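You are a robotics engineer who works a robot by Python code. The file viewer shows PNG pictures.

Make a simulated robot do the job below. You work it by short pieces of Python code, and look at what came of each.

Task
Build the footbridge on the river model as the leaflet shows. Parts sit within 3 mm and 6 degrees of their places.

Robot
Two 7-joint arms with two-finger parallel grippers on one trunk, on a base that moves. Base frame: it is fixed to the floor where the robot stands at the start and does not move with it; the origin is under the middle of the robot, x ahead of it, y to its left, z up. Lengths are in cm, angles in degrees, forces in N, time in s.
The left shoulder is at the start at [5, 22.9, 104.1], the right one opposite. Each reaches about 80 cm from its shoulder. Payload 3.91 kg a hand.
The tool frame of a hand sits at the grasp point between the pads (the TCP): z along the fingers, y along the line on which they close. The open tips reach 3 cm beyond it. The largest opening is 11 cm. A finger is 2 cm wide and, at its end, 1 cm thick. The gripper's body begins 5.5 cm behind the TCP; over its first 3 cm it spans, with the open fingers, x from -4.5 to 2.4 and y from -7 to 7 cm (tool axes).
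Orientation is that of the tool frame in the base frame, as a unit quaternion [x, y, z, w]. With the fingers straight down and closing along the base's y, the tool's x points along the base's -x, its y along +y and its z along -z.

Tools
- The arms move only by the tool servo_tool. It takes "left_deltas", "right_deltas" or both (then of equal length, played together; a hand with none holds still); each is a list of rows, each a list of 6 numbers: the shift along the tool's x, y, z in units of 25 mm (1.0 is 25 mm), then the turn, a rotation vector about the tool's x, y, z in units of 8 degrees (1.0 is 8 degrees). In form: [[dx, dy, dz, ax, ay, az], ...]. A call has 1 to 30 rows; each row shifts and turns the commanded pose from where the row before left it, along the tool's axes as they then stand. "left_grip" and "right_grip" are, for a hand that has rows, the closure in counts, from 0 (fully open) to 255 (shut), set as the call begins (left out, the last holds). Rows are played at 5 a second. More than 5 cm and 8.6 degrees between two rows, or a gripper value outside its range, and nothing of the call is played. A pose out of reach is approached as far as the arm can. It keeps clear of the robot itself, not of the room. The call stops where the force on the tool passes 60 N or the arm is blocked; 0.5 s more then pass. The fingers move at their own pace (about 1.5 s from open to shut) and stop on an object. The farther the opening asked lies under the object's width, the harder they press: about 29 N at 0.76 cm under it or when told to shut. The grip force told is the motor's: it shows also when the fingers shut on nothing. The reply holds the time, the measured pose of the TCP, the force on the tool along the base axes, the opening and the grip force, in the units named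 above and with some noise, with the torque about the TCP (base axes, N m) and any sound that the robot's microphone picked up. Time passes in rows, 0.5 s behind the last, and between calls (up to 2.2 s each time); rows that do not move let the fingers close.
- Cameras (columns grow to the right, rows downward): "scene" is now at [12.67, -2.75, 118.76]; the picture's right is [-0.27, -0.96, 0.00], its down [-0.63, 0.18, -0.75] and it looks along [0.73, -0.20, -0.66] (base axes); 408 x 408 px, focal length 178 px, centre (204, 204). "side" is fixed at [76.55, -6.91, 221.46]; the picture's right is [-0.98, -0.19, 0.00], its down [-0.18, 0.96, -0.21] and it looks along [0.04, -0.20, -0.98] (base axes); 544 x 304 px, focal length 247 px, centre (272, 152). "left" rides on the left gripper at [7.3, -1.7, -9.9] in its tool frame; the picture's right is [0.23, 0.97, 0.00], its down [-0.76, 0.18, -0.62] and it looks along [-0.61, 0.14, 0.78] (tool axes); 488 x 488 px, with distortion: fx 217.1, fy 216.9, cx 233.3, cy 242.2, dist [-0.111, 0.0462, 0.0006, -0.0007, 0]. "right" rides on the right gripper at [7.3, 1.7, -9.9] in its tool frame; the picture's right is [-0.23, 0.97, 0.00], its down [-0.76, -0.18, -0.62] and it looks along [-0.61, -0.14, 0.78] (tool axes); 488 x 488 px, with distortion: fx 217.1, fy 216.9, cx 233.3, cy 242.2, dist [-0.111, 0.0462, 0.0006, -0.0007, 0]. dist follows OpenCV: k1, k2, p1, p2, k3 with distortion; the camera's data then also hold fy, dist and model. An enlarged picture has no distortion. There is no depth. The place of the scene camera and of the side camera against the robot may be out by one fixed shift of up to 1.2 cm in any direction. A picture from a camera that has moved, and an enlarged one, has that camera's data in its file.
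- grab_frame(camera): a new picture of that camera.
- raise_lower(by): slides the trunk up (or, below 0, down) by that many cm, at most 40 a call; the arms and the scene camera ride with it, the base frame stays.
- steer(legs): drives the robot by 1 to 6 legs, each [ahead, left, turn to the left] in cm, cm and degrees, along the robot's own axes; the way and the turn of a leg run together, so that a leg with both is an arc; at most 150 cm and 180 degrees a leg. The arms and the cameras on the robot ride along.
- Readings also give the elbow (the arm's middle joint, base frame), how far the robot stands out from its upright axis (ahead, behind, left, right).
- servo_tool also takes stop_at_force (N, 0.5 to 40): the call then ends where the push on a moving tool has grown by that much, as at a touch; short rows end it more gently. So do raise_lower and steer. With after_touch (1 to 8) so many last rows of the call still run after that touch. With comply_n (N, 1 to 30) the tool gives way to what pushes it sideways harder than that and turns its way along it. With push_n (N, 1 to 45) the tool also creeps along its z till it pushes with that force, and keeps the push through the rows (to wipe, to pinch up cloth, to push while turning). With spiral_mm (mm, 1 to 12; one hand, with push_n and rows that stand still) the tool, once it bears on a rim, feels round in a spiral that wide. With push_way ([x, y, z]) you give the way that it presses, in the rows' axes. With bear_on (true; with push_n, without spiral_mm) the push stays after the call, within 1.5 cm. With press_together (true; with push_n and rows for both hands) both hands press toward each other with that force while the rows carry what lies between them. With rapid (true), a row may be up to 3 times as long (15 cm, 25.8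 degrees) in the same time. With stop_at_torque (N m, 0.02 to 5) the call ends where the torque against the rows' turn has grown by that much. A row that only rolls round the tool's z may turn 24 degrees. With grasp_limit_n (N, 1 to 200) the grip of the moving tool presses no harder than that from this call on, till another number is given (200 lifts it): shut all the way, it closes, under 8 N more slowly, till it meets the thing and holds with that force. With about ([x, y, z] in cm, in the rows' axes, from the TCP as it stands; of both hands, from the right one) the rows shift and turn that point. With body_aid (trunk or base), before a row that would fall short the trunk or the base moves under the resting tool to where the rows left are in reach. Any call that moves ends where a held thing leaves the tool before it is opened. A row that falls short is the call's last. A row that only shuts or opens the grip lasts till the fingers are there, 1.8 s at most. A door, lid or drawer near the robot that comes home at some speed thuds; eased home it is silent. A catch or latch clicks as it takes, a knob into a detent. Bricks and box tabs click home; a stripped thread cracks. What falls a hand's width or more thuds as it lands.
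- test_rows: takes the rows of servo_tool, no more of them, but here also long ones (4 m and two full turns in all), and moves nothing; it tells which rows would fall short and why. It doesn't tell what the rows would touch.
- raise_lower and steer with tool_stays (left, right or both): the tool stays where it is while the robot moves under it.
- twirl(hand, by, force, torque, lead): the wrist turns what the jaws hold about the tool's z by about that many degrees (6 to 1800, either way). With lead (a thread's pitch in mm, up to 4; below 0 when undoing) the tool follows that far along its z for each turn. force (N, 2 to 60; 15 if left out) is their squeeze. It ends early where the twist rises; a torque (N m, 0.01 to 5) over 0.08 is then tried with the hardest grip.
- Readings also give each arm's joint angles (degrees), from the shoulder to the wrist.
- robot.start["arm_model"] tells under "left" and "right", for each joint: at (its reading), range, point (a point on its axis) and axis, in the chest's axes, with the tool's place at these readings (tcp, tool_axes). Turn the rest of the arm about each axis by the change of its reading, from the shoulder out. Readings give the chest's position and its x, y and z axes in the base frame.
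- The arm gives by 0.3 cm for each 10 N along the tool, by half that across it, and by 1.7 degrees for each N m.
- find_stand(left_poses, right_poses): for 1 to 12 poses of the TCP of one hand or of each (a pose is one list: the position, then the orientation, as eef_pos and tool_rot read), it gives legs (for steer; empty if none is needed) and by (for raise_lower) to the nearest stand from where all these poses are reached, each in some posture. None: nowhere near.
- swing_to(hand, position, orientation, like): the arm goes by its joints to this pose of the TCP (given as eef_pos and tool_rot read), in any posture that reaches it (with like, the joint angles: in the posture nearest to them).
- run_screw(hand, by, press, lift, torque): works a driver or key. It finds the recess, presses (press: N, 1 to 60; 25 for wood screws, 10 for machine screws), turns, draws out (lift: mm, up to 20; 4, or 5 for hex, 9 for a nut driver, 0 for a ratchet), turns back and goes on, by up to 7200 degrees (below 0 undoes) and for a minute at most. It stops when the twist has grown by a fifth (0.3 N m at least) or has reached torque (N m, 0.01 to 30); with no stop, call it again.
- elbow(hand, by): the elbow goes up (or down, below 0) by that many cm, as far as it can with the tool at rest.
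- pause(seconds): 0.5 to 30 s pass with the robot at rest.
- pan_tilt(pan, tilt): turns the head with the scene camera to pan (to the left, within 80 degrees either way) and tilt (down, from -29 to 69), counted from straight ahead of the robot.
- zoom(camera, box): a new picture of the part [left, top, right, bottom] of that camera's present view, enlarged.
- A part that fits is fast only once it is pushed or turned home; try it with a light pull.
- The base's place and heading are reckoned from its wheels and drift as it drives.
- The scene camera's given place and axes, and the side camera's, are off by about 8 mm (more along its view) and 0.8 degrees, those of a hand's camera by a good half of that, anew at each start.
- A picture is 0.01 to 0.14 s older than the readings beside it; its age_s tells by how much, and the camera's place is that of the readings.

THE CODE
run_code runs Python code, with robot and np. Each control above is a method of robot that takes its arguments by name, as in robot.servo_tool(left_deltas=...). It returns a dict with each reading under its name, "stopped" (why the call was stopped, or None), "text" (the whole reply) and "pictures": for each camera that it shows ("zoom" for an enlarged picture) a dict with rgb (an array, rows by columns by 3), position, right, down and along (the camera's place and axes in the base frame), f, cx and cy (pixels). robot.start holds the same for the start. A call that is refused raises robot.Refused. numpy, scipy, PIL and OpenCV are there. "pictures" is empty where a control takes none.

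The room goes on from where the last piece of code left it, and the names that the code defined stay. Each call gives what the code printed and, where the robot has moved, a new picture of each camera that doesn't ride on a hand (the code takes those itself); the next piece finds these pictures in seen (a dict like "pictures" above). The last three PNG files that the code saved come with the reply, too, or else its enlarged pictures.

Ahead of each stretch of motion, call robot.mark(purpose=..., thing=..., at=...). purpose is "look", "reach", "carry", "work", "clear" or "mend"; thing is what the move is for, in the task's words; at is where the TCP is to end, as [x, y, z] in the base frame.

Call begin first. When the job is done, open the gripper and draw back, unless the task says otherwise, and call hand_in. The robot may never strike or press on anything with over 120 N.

Request:
begin()

```text
The code runs in /workdir/runs/start0.
t: 0.0
left_eef_pos: [46.26, -2.04, 115.54]
left_tool_rot: [0.0, 1.0, 0.0, 0.0]
left_ft_force: [-0.1, -0.6, 0.8]
left_wrist_torque: [-0.01, 0.02, 0.01]
left_finger_gap: 10.99
left_gripper_force: 0.0
left_joint angles: [122.5, -1.5, -81.7, 50.4, -67.6, 115.2, -120.7]
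left_elbow: [31.38, 20.05, 120.89]
right_eef_pos: [32.73, -35.13, 113.52]
right_tool_rot: [0.0, 1.0, 0.0, 0.0]
right_ft_force: [0.4, -0.5, 1.0]
right_wrist_torque: [-0.02, 0.0, -0.05]
right_finger_gap: 11.01
right_gripper_force: 0.2
right_joint angles: [-3.1, 123.7, 34.6, 101.8, -48.6, 107.8, -149.8]
right_elbow: [7.76, -47.97, 122.61]
trunk travel left (down, up): [-26.1, 24.2]
robot x, y, heading: [0.05, 0.17, -0.2]
stands out: [50.9, 29.5, 29.5, 55.4]
chest position: [-0.01, 0.07, 104.08]
chest axes: [[1.0, 0.0, 0.0], [0.0, 1.0, 0.0], [0.0, 0.0, 1.0]]
head pan, tilt: [-15.8, 41.0]
at 0 s; pictures: scene, side
```

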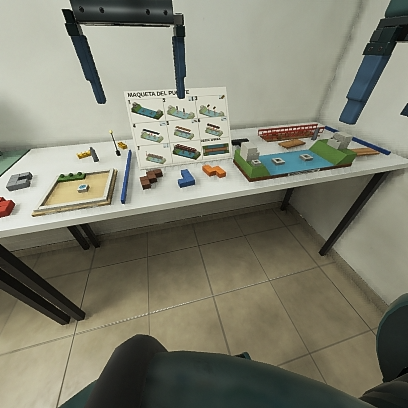

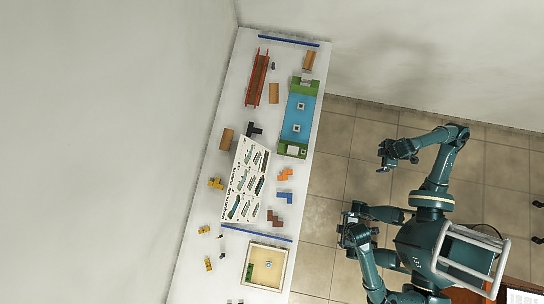

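```python
from PIL import Image
import cv2
def save(p,name,scale=1):
    im=Image.fromarray(np.asarray(p['rgb']).astype(np.uint8))
    if scale!=1: im=im.resize((int(im.width*scale),int(im.height*scale)),Image.LANCZOS)
    im.save(name)
print(robot.start.keys())
r=robot.zoom(camera='scene',box=[118,80,238,175]);p=r['pictures']['zoom'];print({k:v for k,v in p.items() if k!='rgb'},p['rgb'].shape);save(p,'a.png',2)
r=robot.zoom(camera='scene',box=[225,100,400,200]);p=r['pictures']['zoom'];save(p,'b.png',2)
r=robot.zoom(camera='side',box=[200,25,340,175]);p=r['pictures']['zoom'];save(p,'c.png',2);print(p['rgb'].shape)
print(robot.start['arm_model'])
```

```text
dict_keys(['stopped', 'text', 't', 'left_eef_pos', 'left_tool_rot', 'left_ft_force', 'left_wrist_torque', 'left_finger_gap', 'left_gripper_force', 'left_joint angles', 'left_elbow', 'right_eef_pos', 'right_tool_rot', 'right_ft_force', 'right_wrist_torque', 'right_finger_gap', 'right_gripper_force', 'right_joint angles', 'right_elbow', 'trunk travel left (down, up)', 'robot x, y, heading', 'stands out', 'chest position', 'chest axes', 'head pan, tilt', 'pictures', 'arm_model'])
{'position': array([ 12.67,  -2.75, 118.76]), 'right': array([-0.2716, -0.9624,  0.    ]), 'down': array([-0.6318,  0.1783, -0.7544]), 'along': array([ 0.726 , -0.2049, -0.6564]), 'f': 604.5, 'cx': 292.4, 'cy': 464.1, 'age_s': 0.042} (408, 408, 3)
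(304, 544, 3)
{'left': {'at': [122.49, -1.46, -81.73, 50.4, -67.62, 115.16, -120.69], 'range': [[-66.0, 170.0], [-23.0, 147.0], [-147.0, 147.0], [2.0, 144.0], [-164.0, 164.0], [-115.0, 115.0], [-172.0, 172.0]], 'point': [[5.0, 16.46, 0.0], [5.0, 22.9, 0.0], [12.84, 22.66, 4.99], [30.94, 20.13, 16.86], [36.8, 13.88, 21.63], [46.22, -2.0, 30.31], [46.22, -2.0, 24.81]], 'axis': [[0.0, -1.0, 0.0], [-0.5371, 0.0, 0.8435], [-0.8433, 0.0255, -0.5369], [0.5284, -0.1438, -0.8367], [-0.4616, 0.7785, -0.4253], [0.8601, 0.5102, 0.0004], [-0.0004, -0.0001, 1.0]], 'slides': [False, False, False, False, False, False, False], 'tcp': [46.23, -2.0, 11.31], 'tool_axes': [[-1.0, 0.0002, -0.0004], [0.0002, 1.0, 0.0001], [0.0004, 0.0001, -1.0]]}, 'right': {'at': [-3.05, 123.69, 34.58, 101.85, -48.61, 107.77, -149.77], 'range': [[-66.0, 170.0], [-23.0, 147.0], [-147.0, 147.0], [2.0, 144.0], [-164.0, 164.0], [-115.0, 115.0], [-172.0, 172.0]], 'point': [[5.0, -16.46, 0.0], [5.0, -22.9, 0.0], [5.27, -30.64, 5.15], [7.61, -48.06, 18.03], [15.92, -44.96, 22.22], [32.71, -35.19, 28.44], [32.71, -35.2, 22.94]], 'axis': [[0.0, -1.0, 0.0], [-0.9986, 0.0, 0.0532], [0.0295, -0.832, 0.5539], [-0.5303, 0.4567, 0.7143], [0.8232, 0.479, 0.305], [-0.5028, 0.8644, -0.0004], [-0.0001, -0.0005, -1.0]], 'slides': [False, False, False, False, False, False, False], 'tcp': [32.71, -35.2, 9.44], 'tool_axes': [[-1.0, 0.0008, 0.0001], [0.0008, 1.0, -0.0005], [-0.0001, -0.0005, -1.0]]}}
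at 0 s; pictures: a.png, b.png, c.png
```

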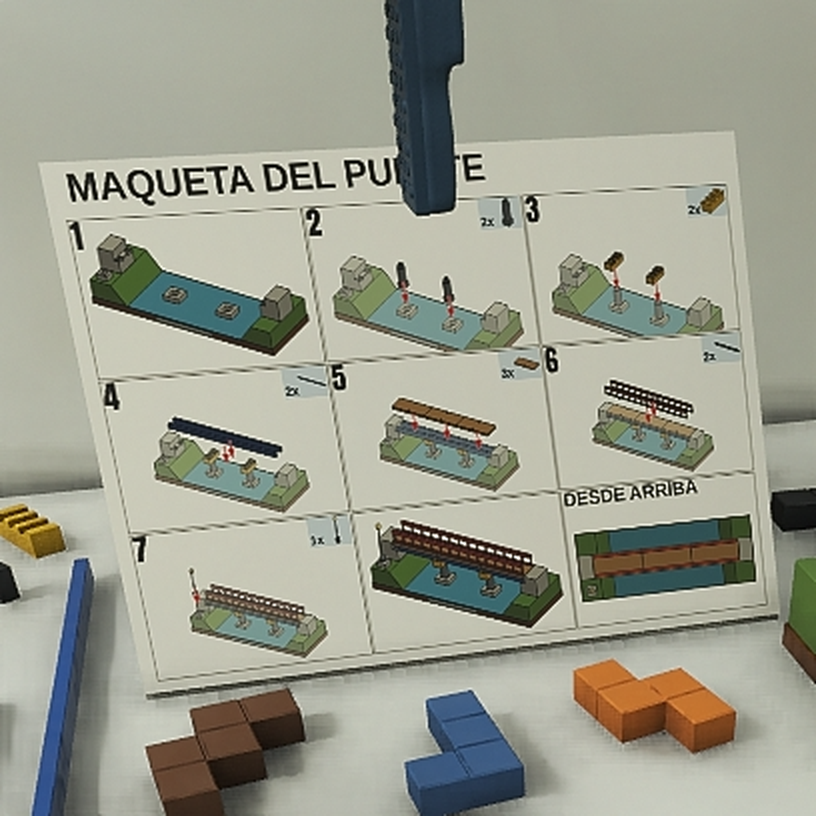

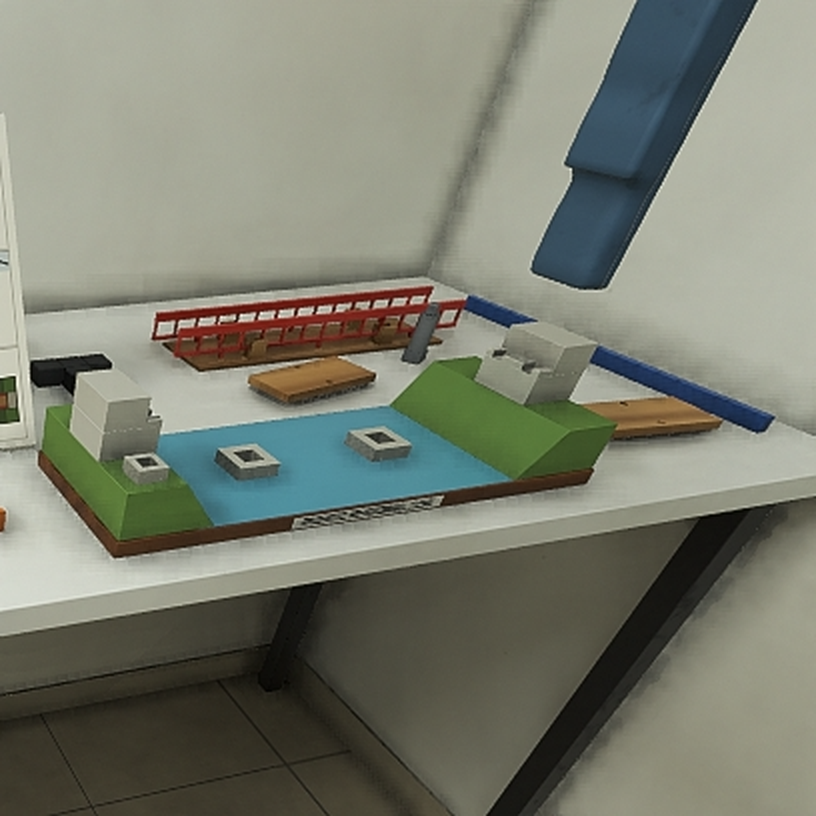

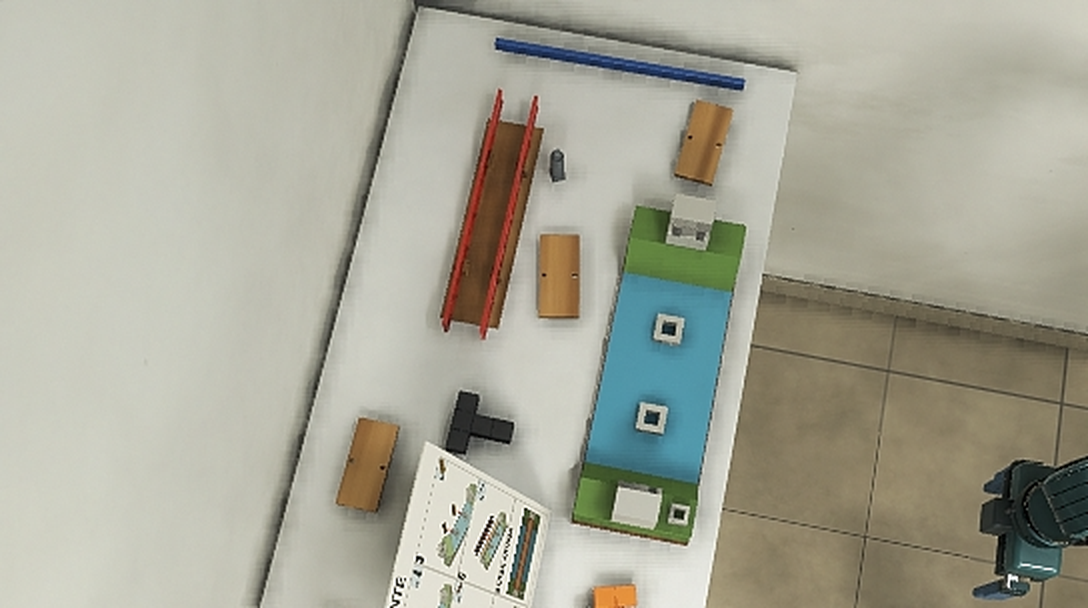

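```python
def Z(cam,box,name=None,scale=2):
    r=robot.zoom(camera=cam,box=list(box));p=r['pictures']['zoom']
    if name: save(p,name,scale)
    return p
def montage(ps,name,cols=2,scale=1.5):
    ims=[Image.fromarray(np.asarray(p['rgb']).astype(np.uint8)) for p in ps]
    ims=[i.resize((int(i.width*scale),int(i.height*scale)),Image.LANCZOS) for i in ims]
    w,h=ims[0].size;rows=(len(ims)+cols-1)//cols
    M=Image.new('RGB',(w*cols,h*rows))
    for k,i in enumerate(ims): M.paste(i,((k%cols)*w,(k//cols)*h))
    M.save(name)
def B(cx,cy,s): return [cx-s/2,cy-s/2,cx+s/2,cy+s/2]
def zc(x,y): return (118+x/816*120,127.5-60+y/816*120)
cs=[(200,290),(425,285),(635,265),(235,450),(450,435),(660,410),(250,600),(470,575),(665,555)]
ps=[Z('scene',B(*zc(*c),38)) for c in cs]
montage(ps[:4],'a.png');montage(ps[4:8],'b.png');montage(ps[8:],'c.png',1,2)
```

```text
at 0 s; pictures: a.png, b.png, c.png
```

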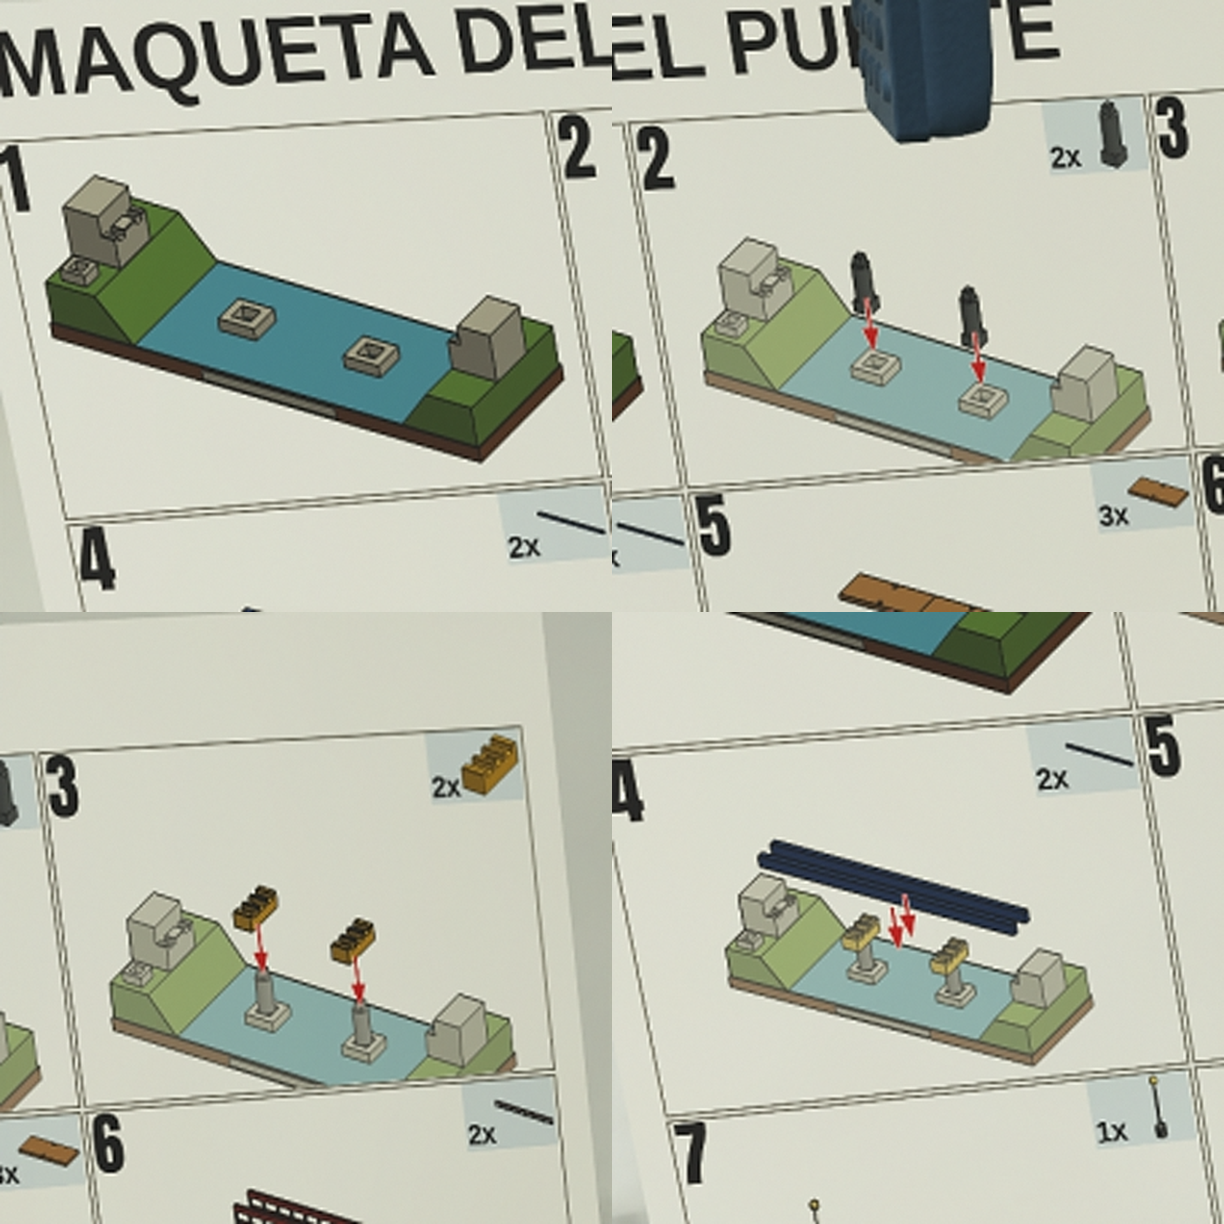

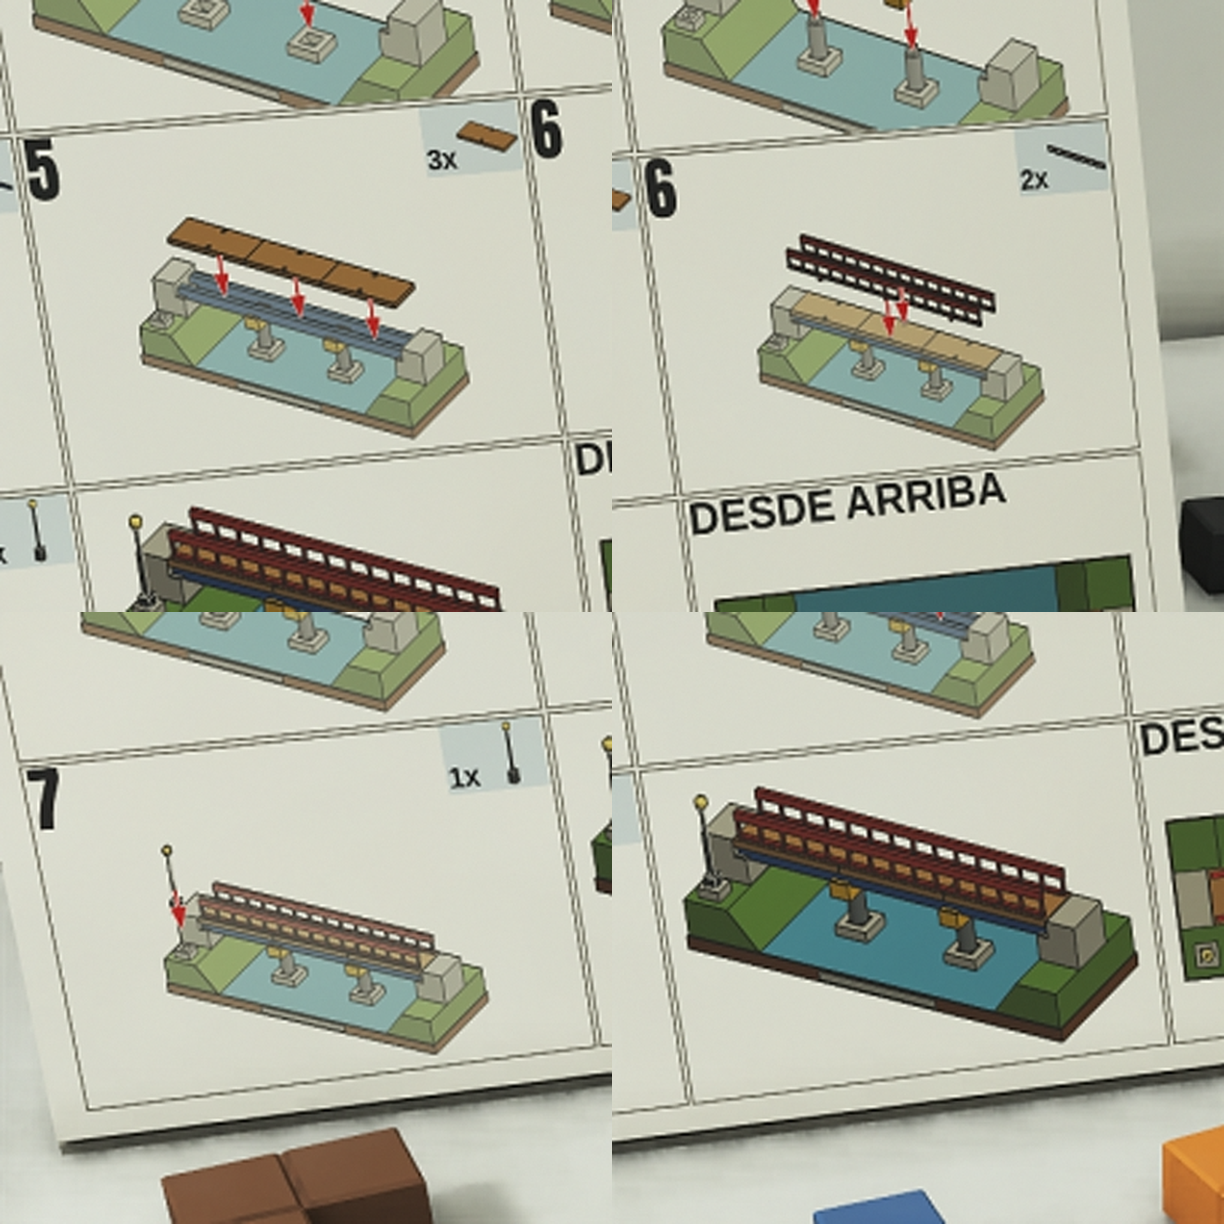

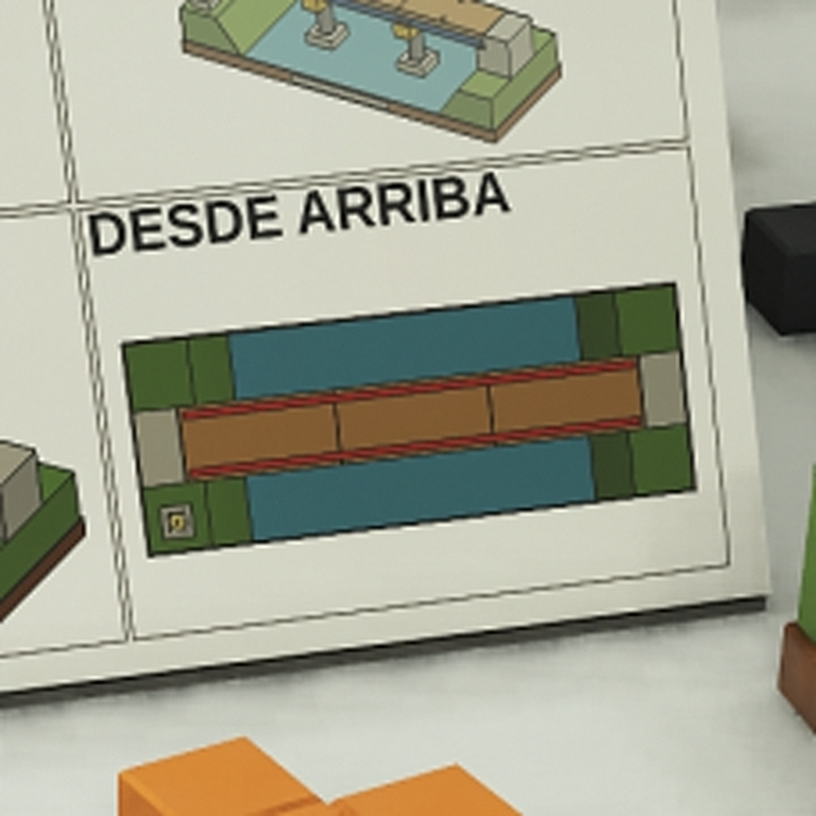

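```python
Z('side',[160,120,330,304],'a.png',2)
Z('scene',[60,110,150,200],'b.png',2)
Z('scene',[0,120,130,250],'c.png',2)
```

```text
at 0 s; pictures: a.png, b.png, c.png
```

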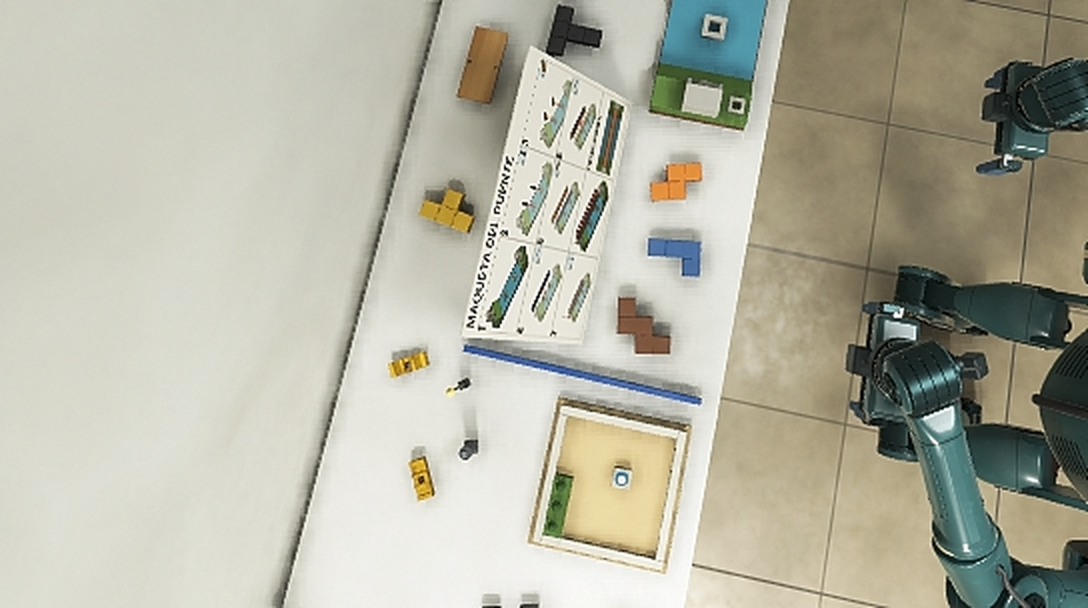

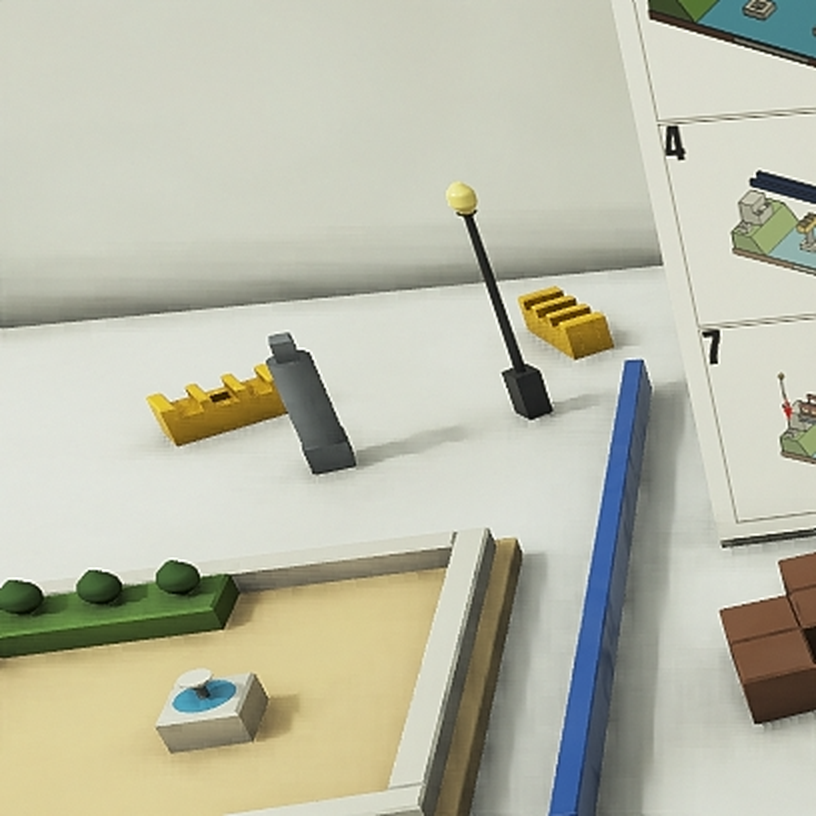

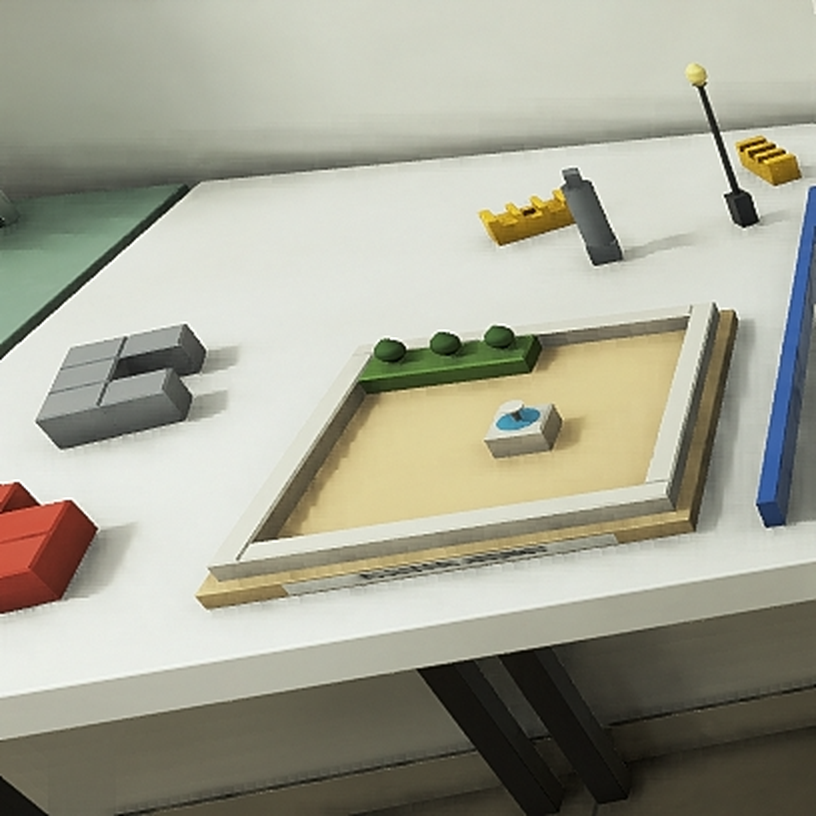

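```python
P={}
P['s_model']=Z('side',[268,70,268+90*544/304*0.55,160],'a.png',2)
print({k:v for k,v in P['s_model'].items() if k!='rgb'})
P['c_modelL']=Z('scene',[228,125,296,193],'b.png',2.5)
P['c_modelR']=Z('scene',[295,115,363,183],'c.png',2.5)
```

```text
{'position': array([ 76.55,  -6.91, 221.46]), 'right': array([-0.9824, -0.1866,  0.    ]), 'down': array([-0.1825,  0.9611, -0.2075]), 'along': array([ 0.0387, -0.2039, -0.9782]), 'f': 834.3, 'cx': 135.9, 'cy': 277.0, 'age_s': 0.02}
at 0 s; pictures: a.png, b.png, c.png
```

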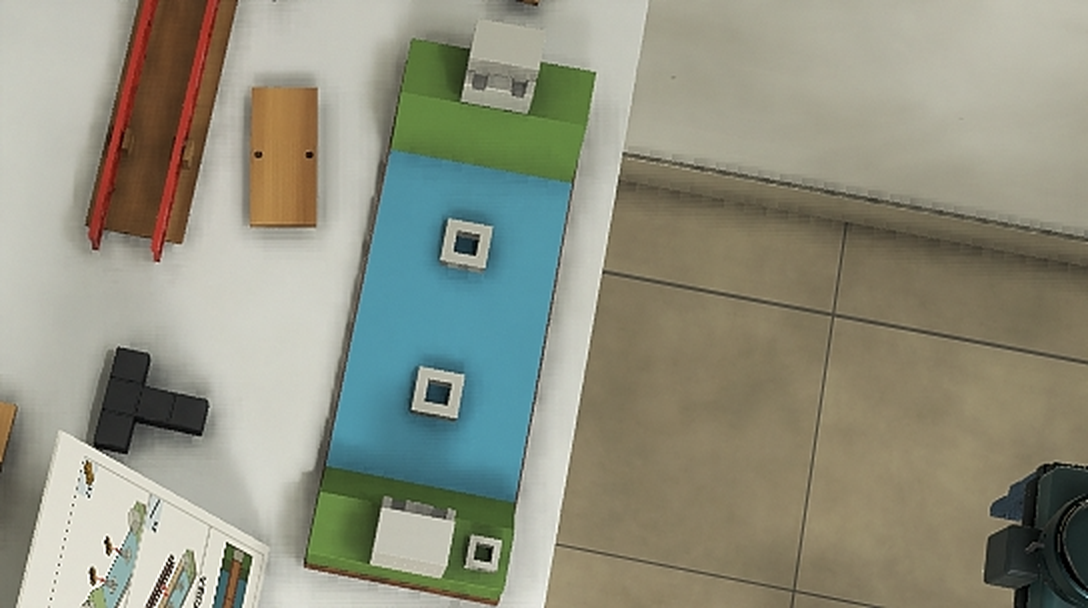

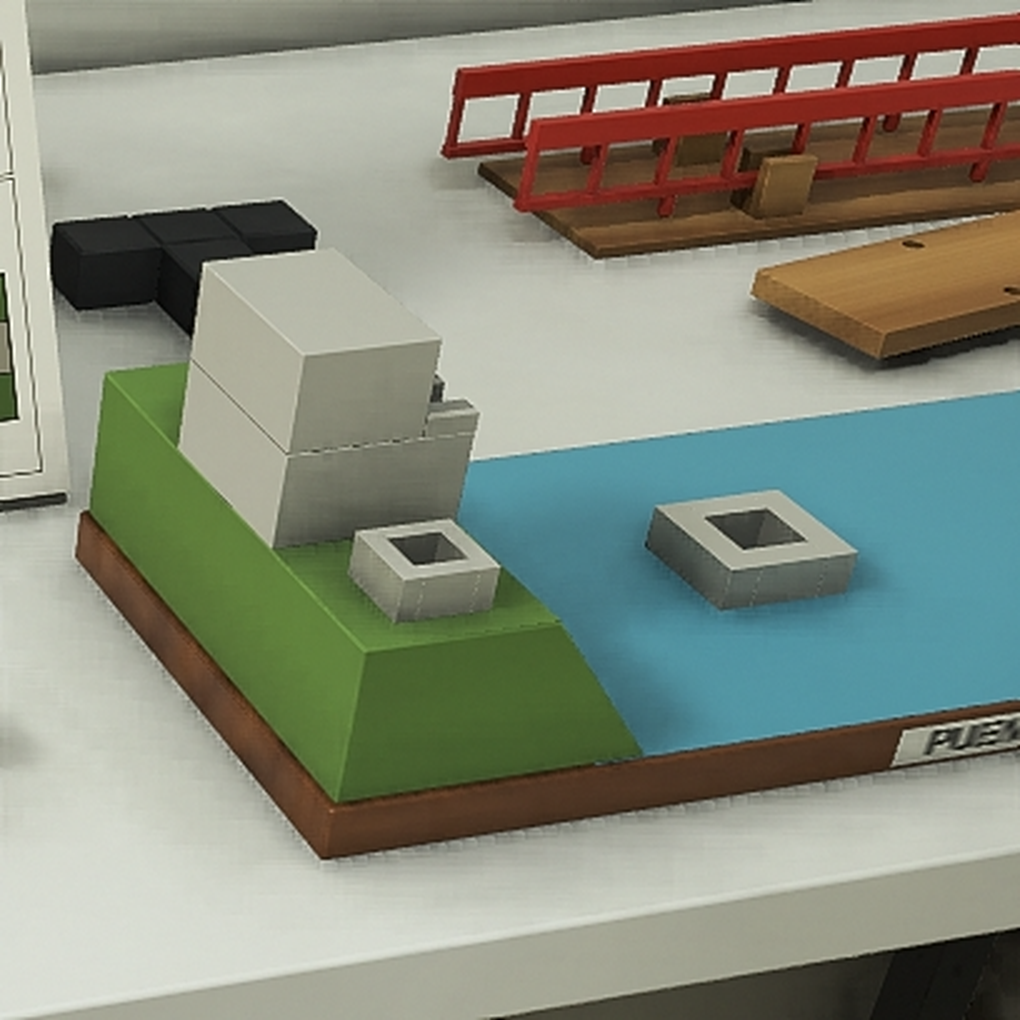

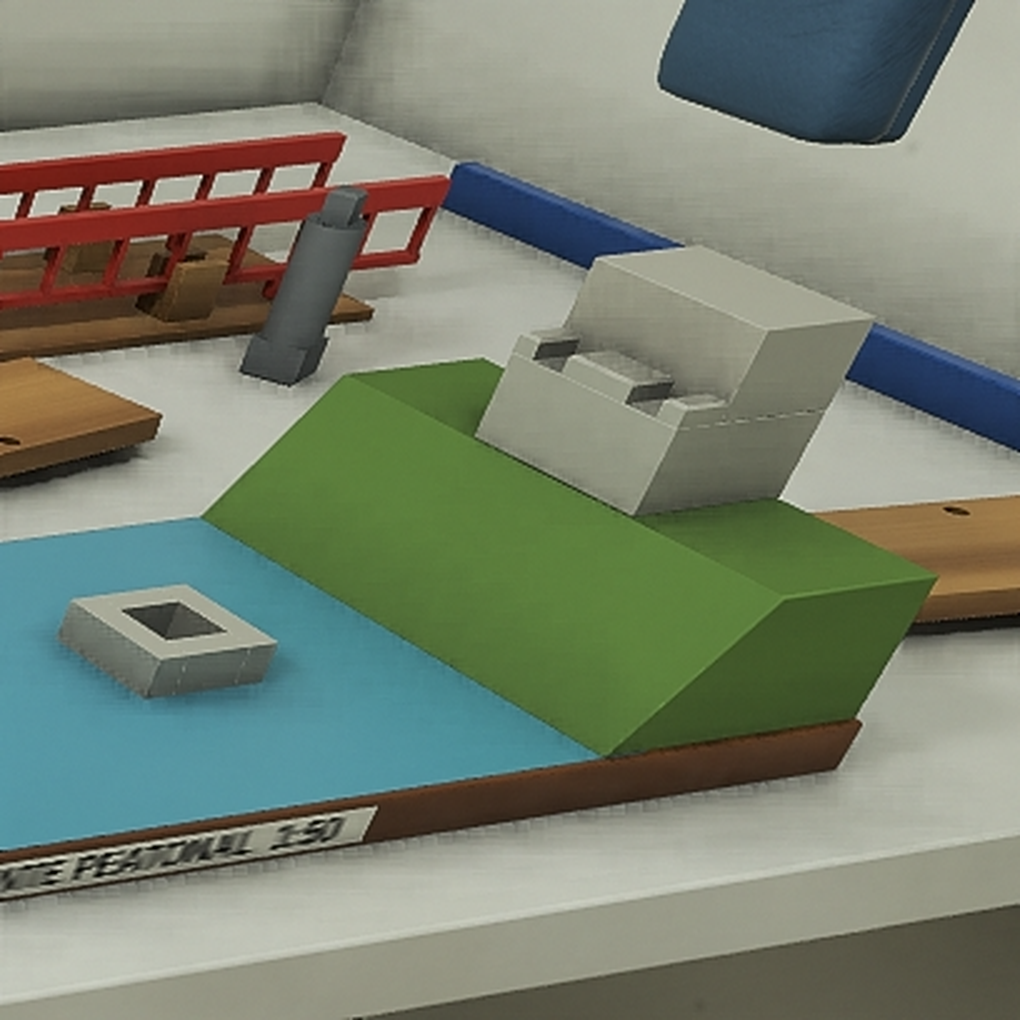

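```python
def SB(cx,cy,k=6): 
    w=544/k;h=304/k
    return [cx-w/2,cy-h/2,cx+w/2,cy+h/2]
P['s1']=Z('side',SB(295,92),'a.png',2.5)
P['s2']=Z('side',SB(290,138),'b.png',2.5)
P['s3']=Z('side',SB(283,55),'c.png',2.5)
```

```text
at 0 s; pictures: a.png, b.png, c.png
```

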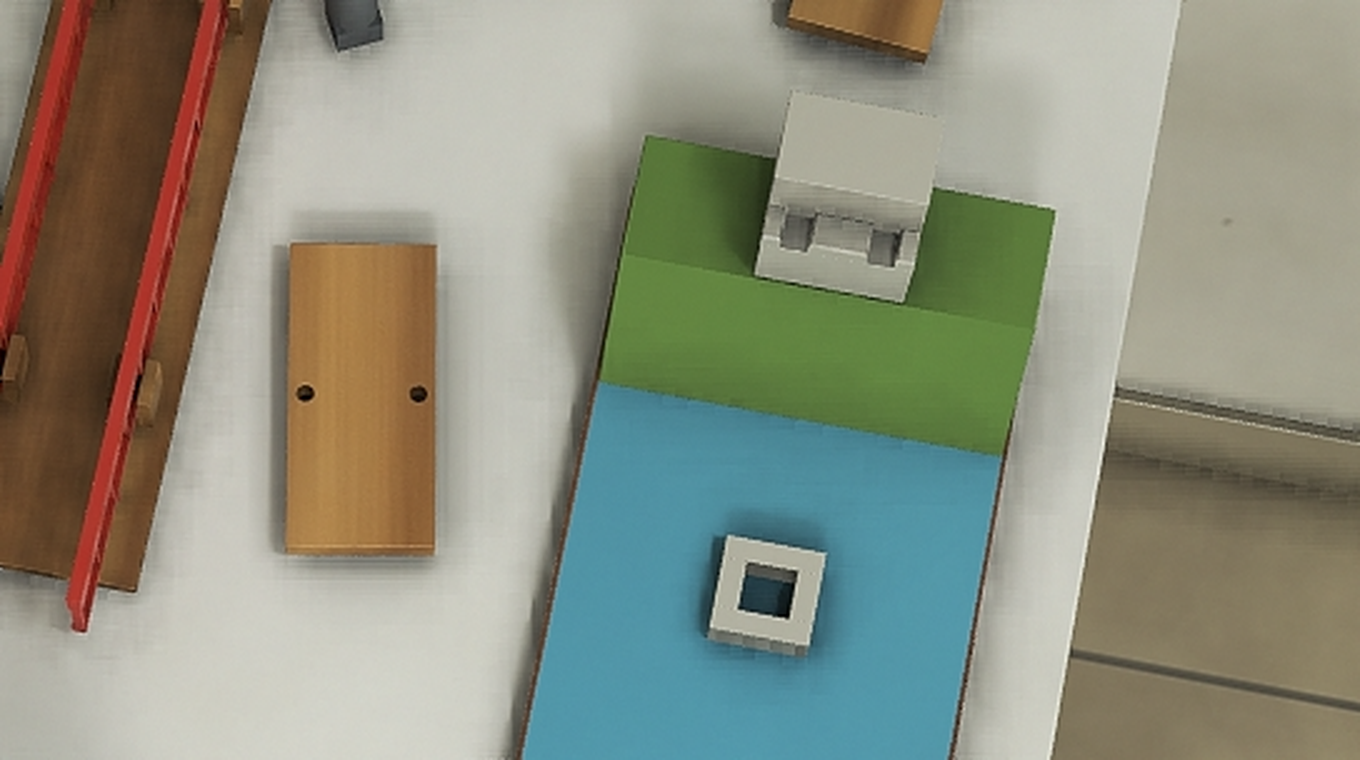

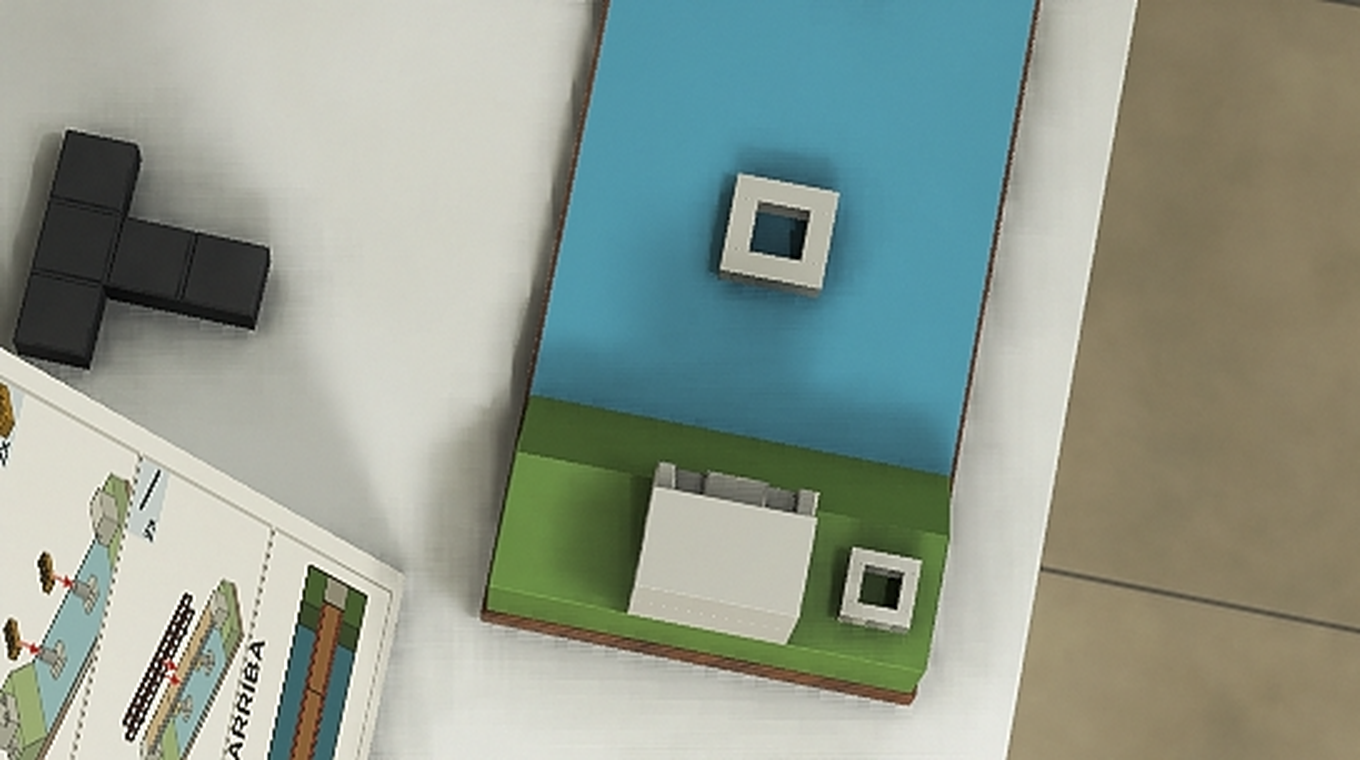

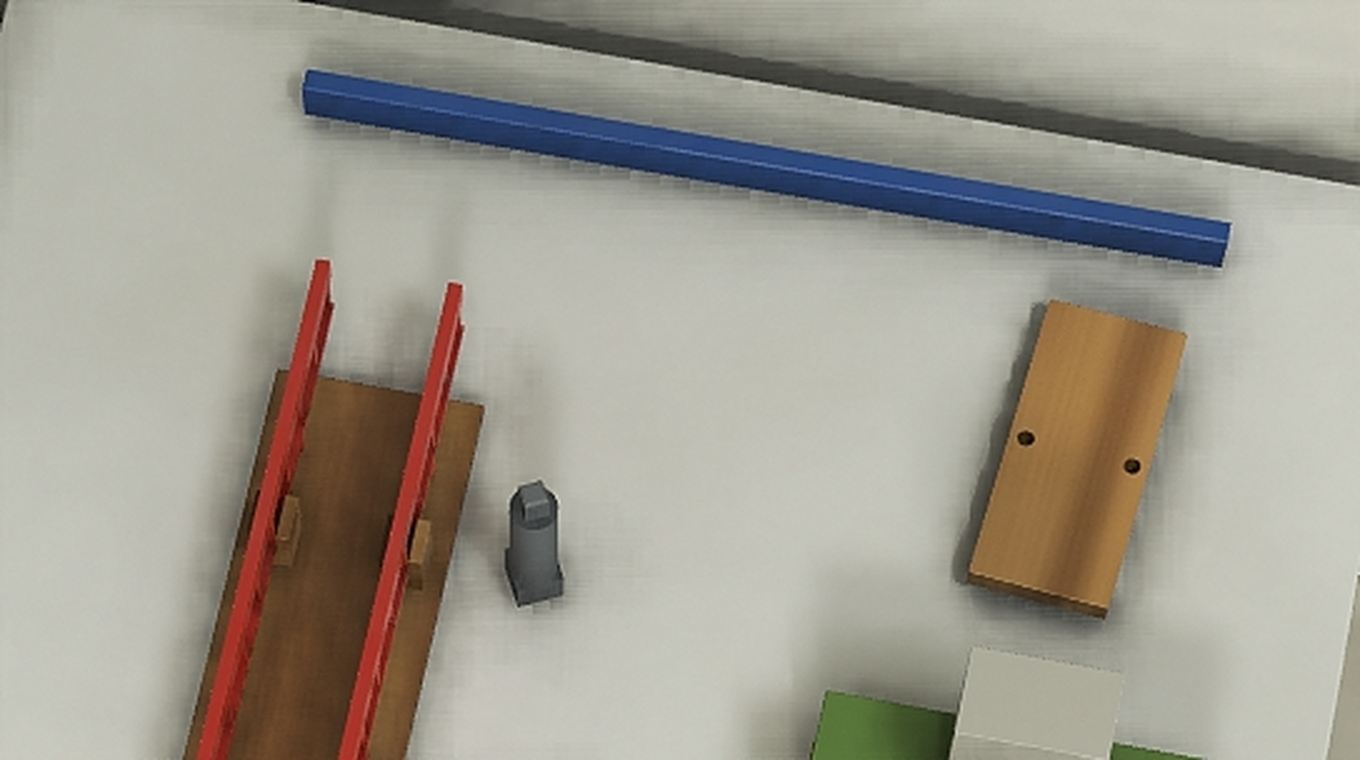

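```python
P['s4']=Z('side',SB(235,247),'a.png',2.5)
P['s5']=Z('side',SB(245,130),'b.png',2.5)
P['s6']=Z('side',SB(260,228),'c.png',2.5)
```

```text
at 0 s; pictures: a.png, b.png, c.png
```

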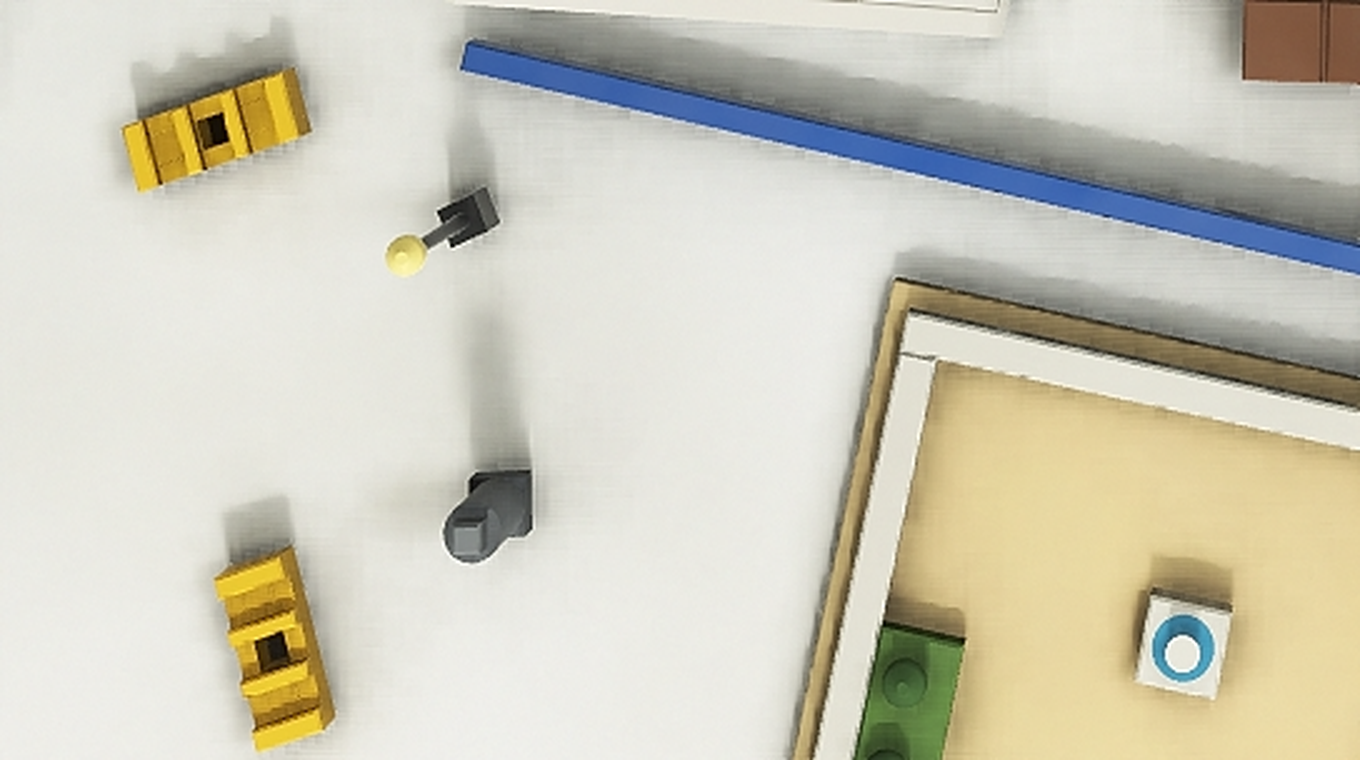

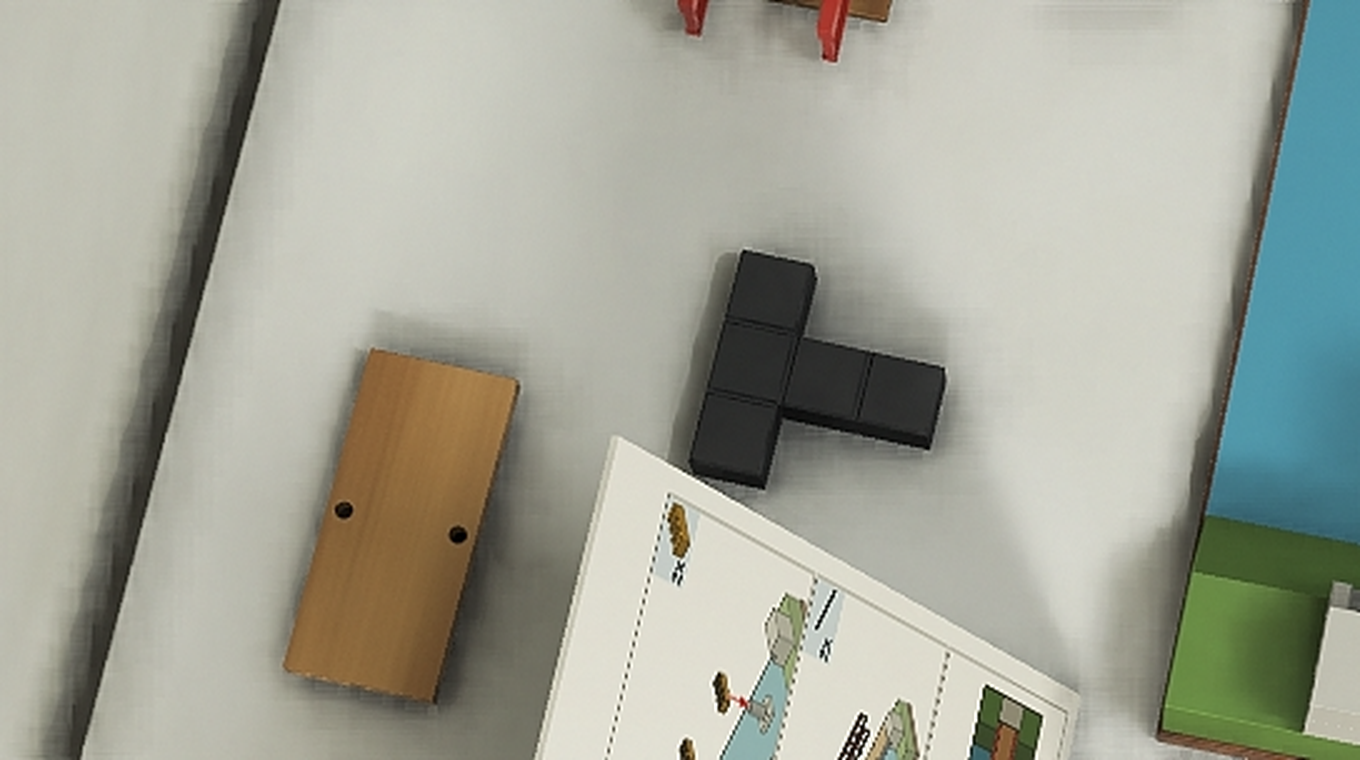

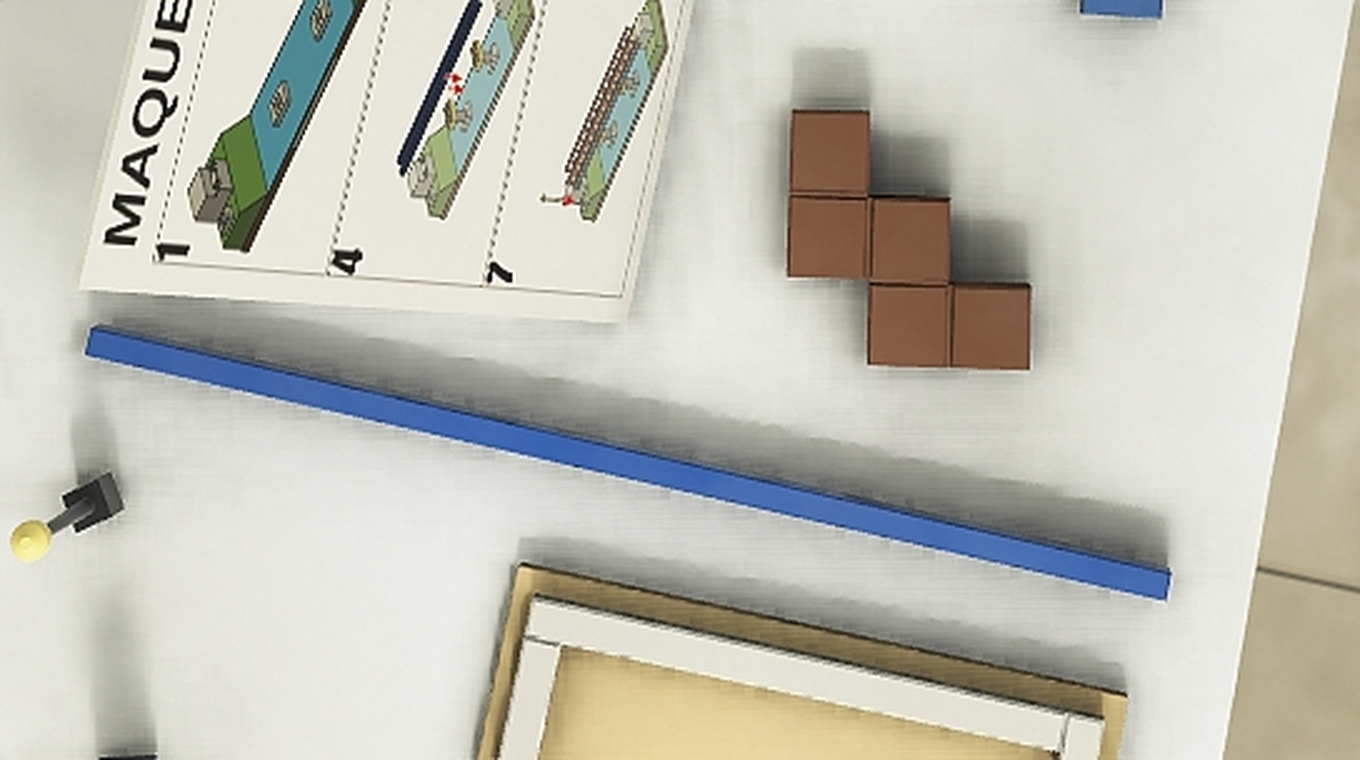

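```python
P['c_left']=Z('scene',B(104,152,68),'a.png',3)
P['c_rail']=Z('scene',B(292,135,70),'b.png',3)
P['c_right']=Z('scene',B(358,145,72),'c.png',3)
```

```text
at 0 s; pictures: a.png, b.png, c.png
```

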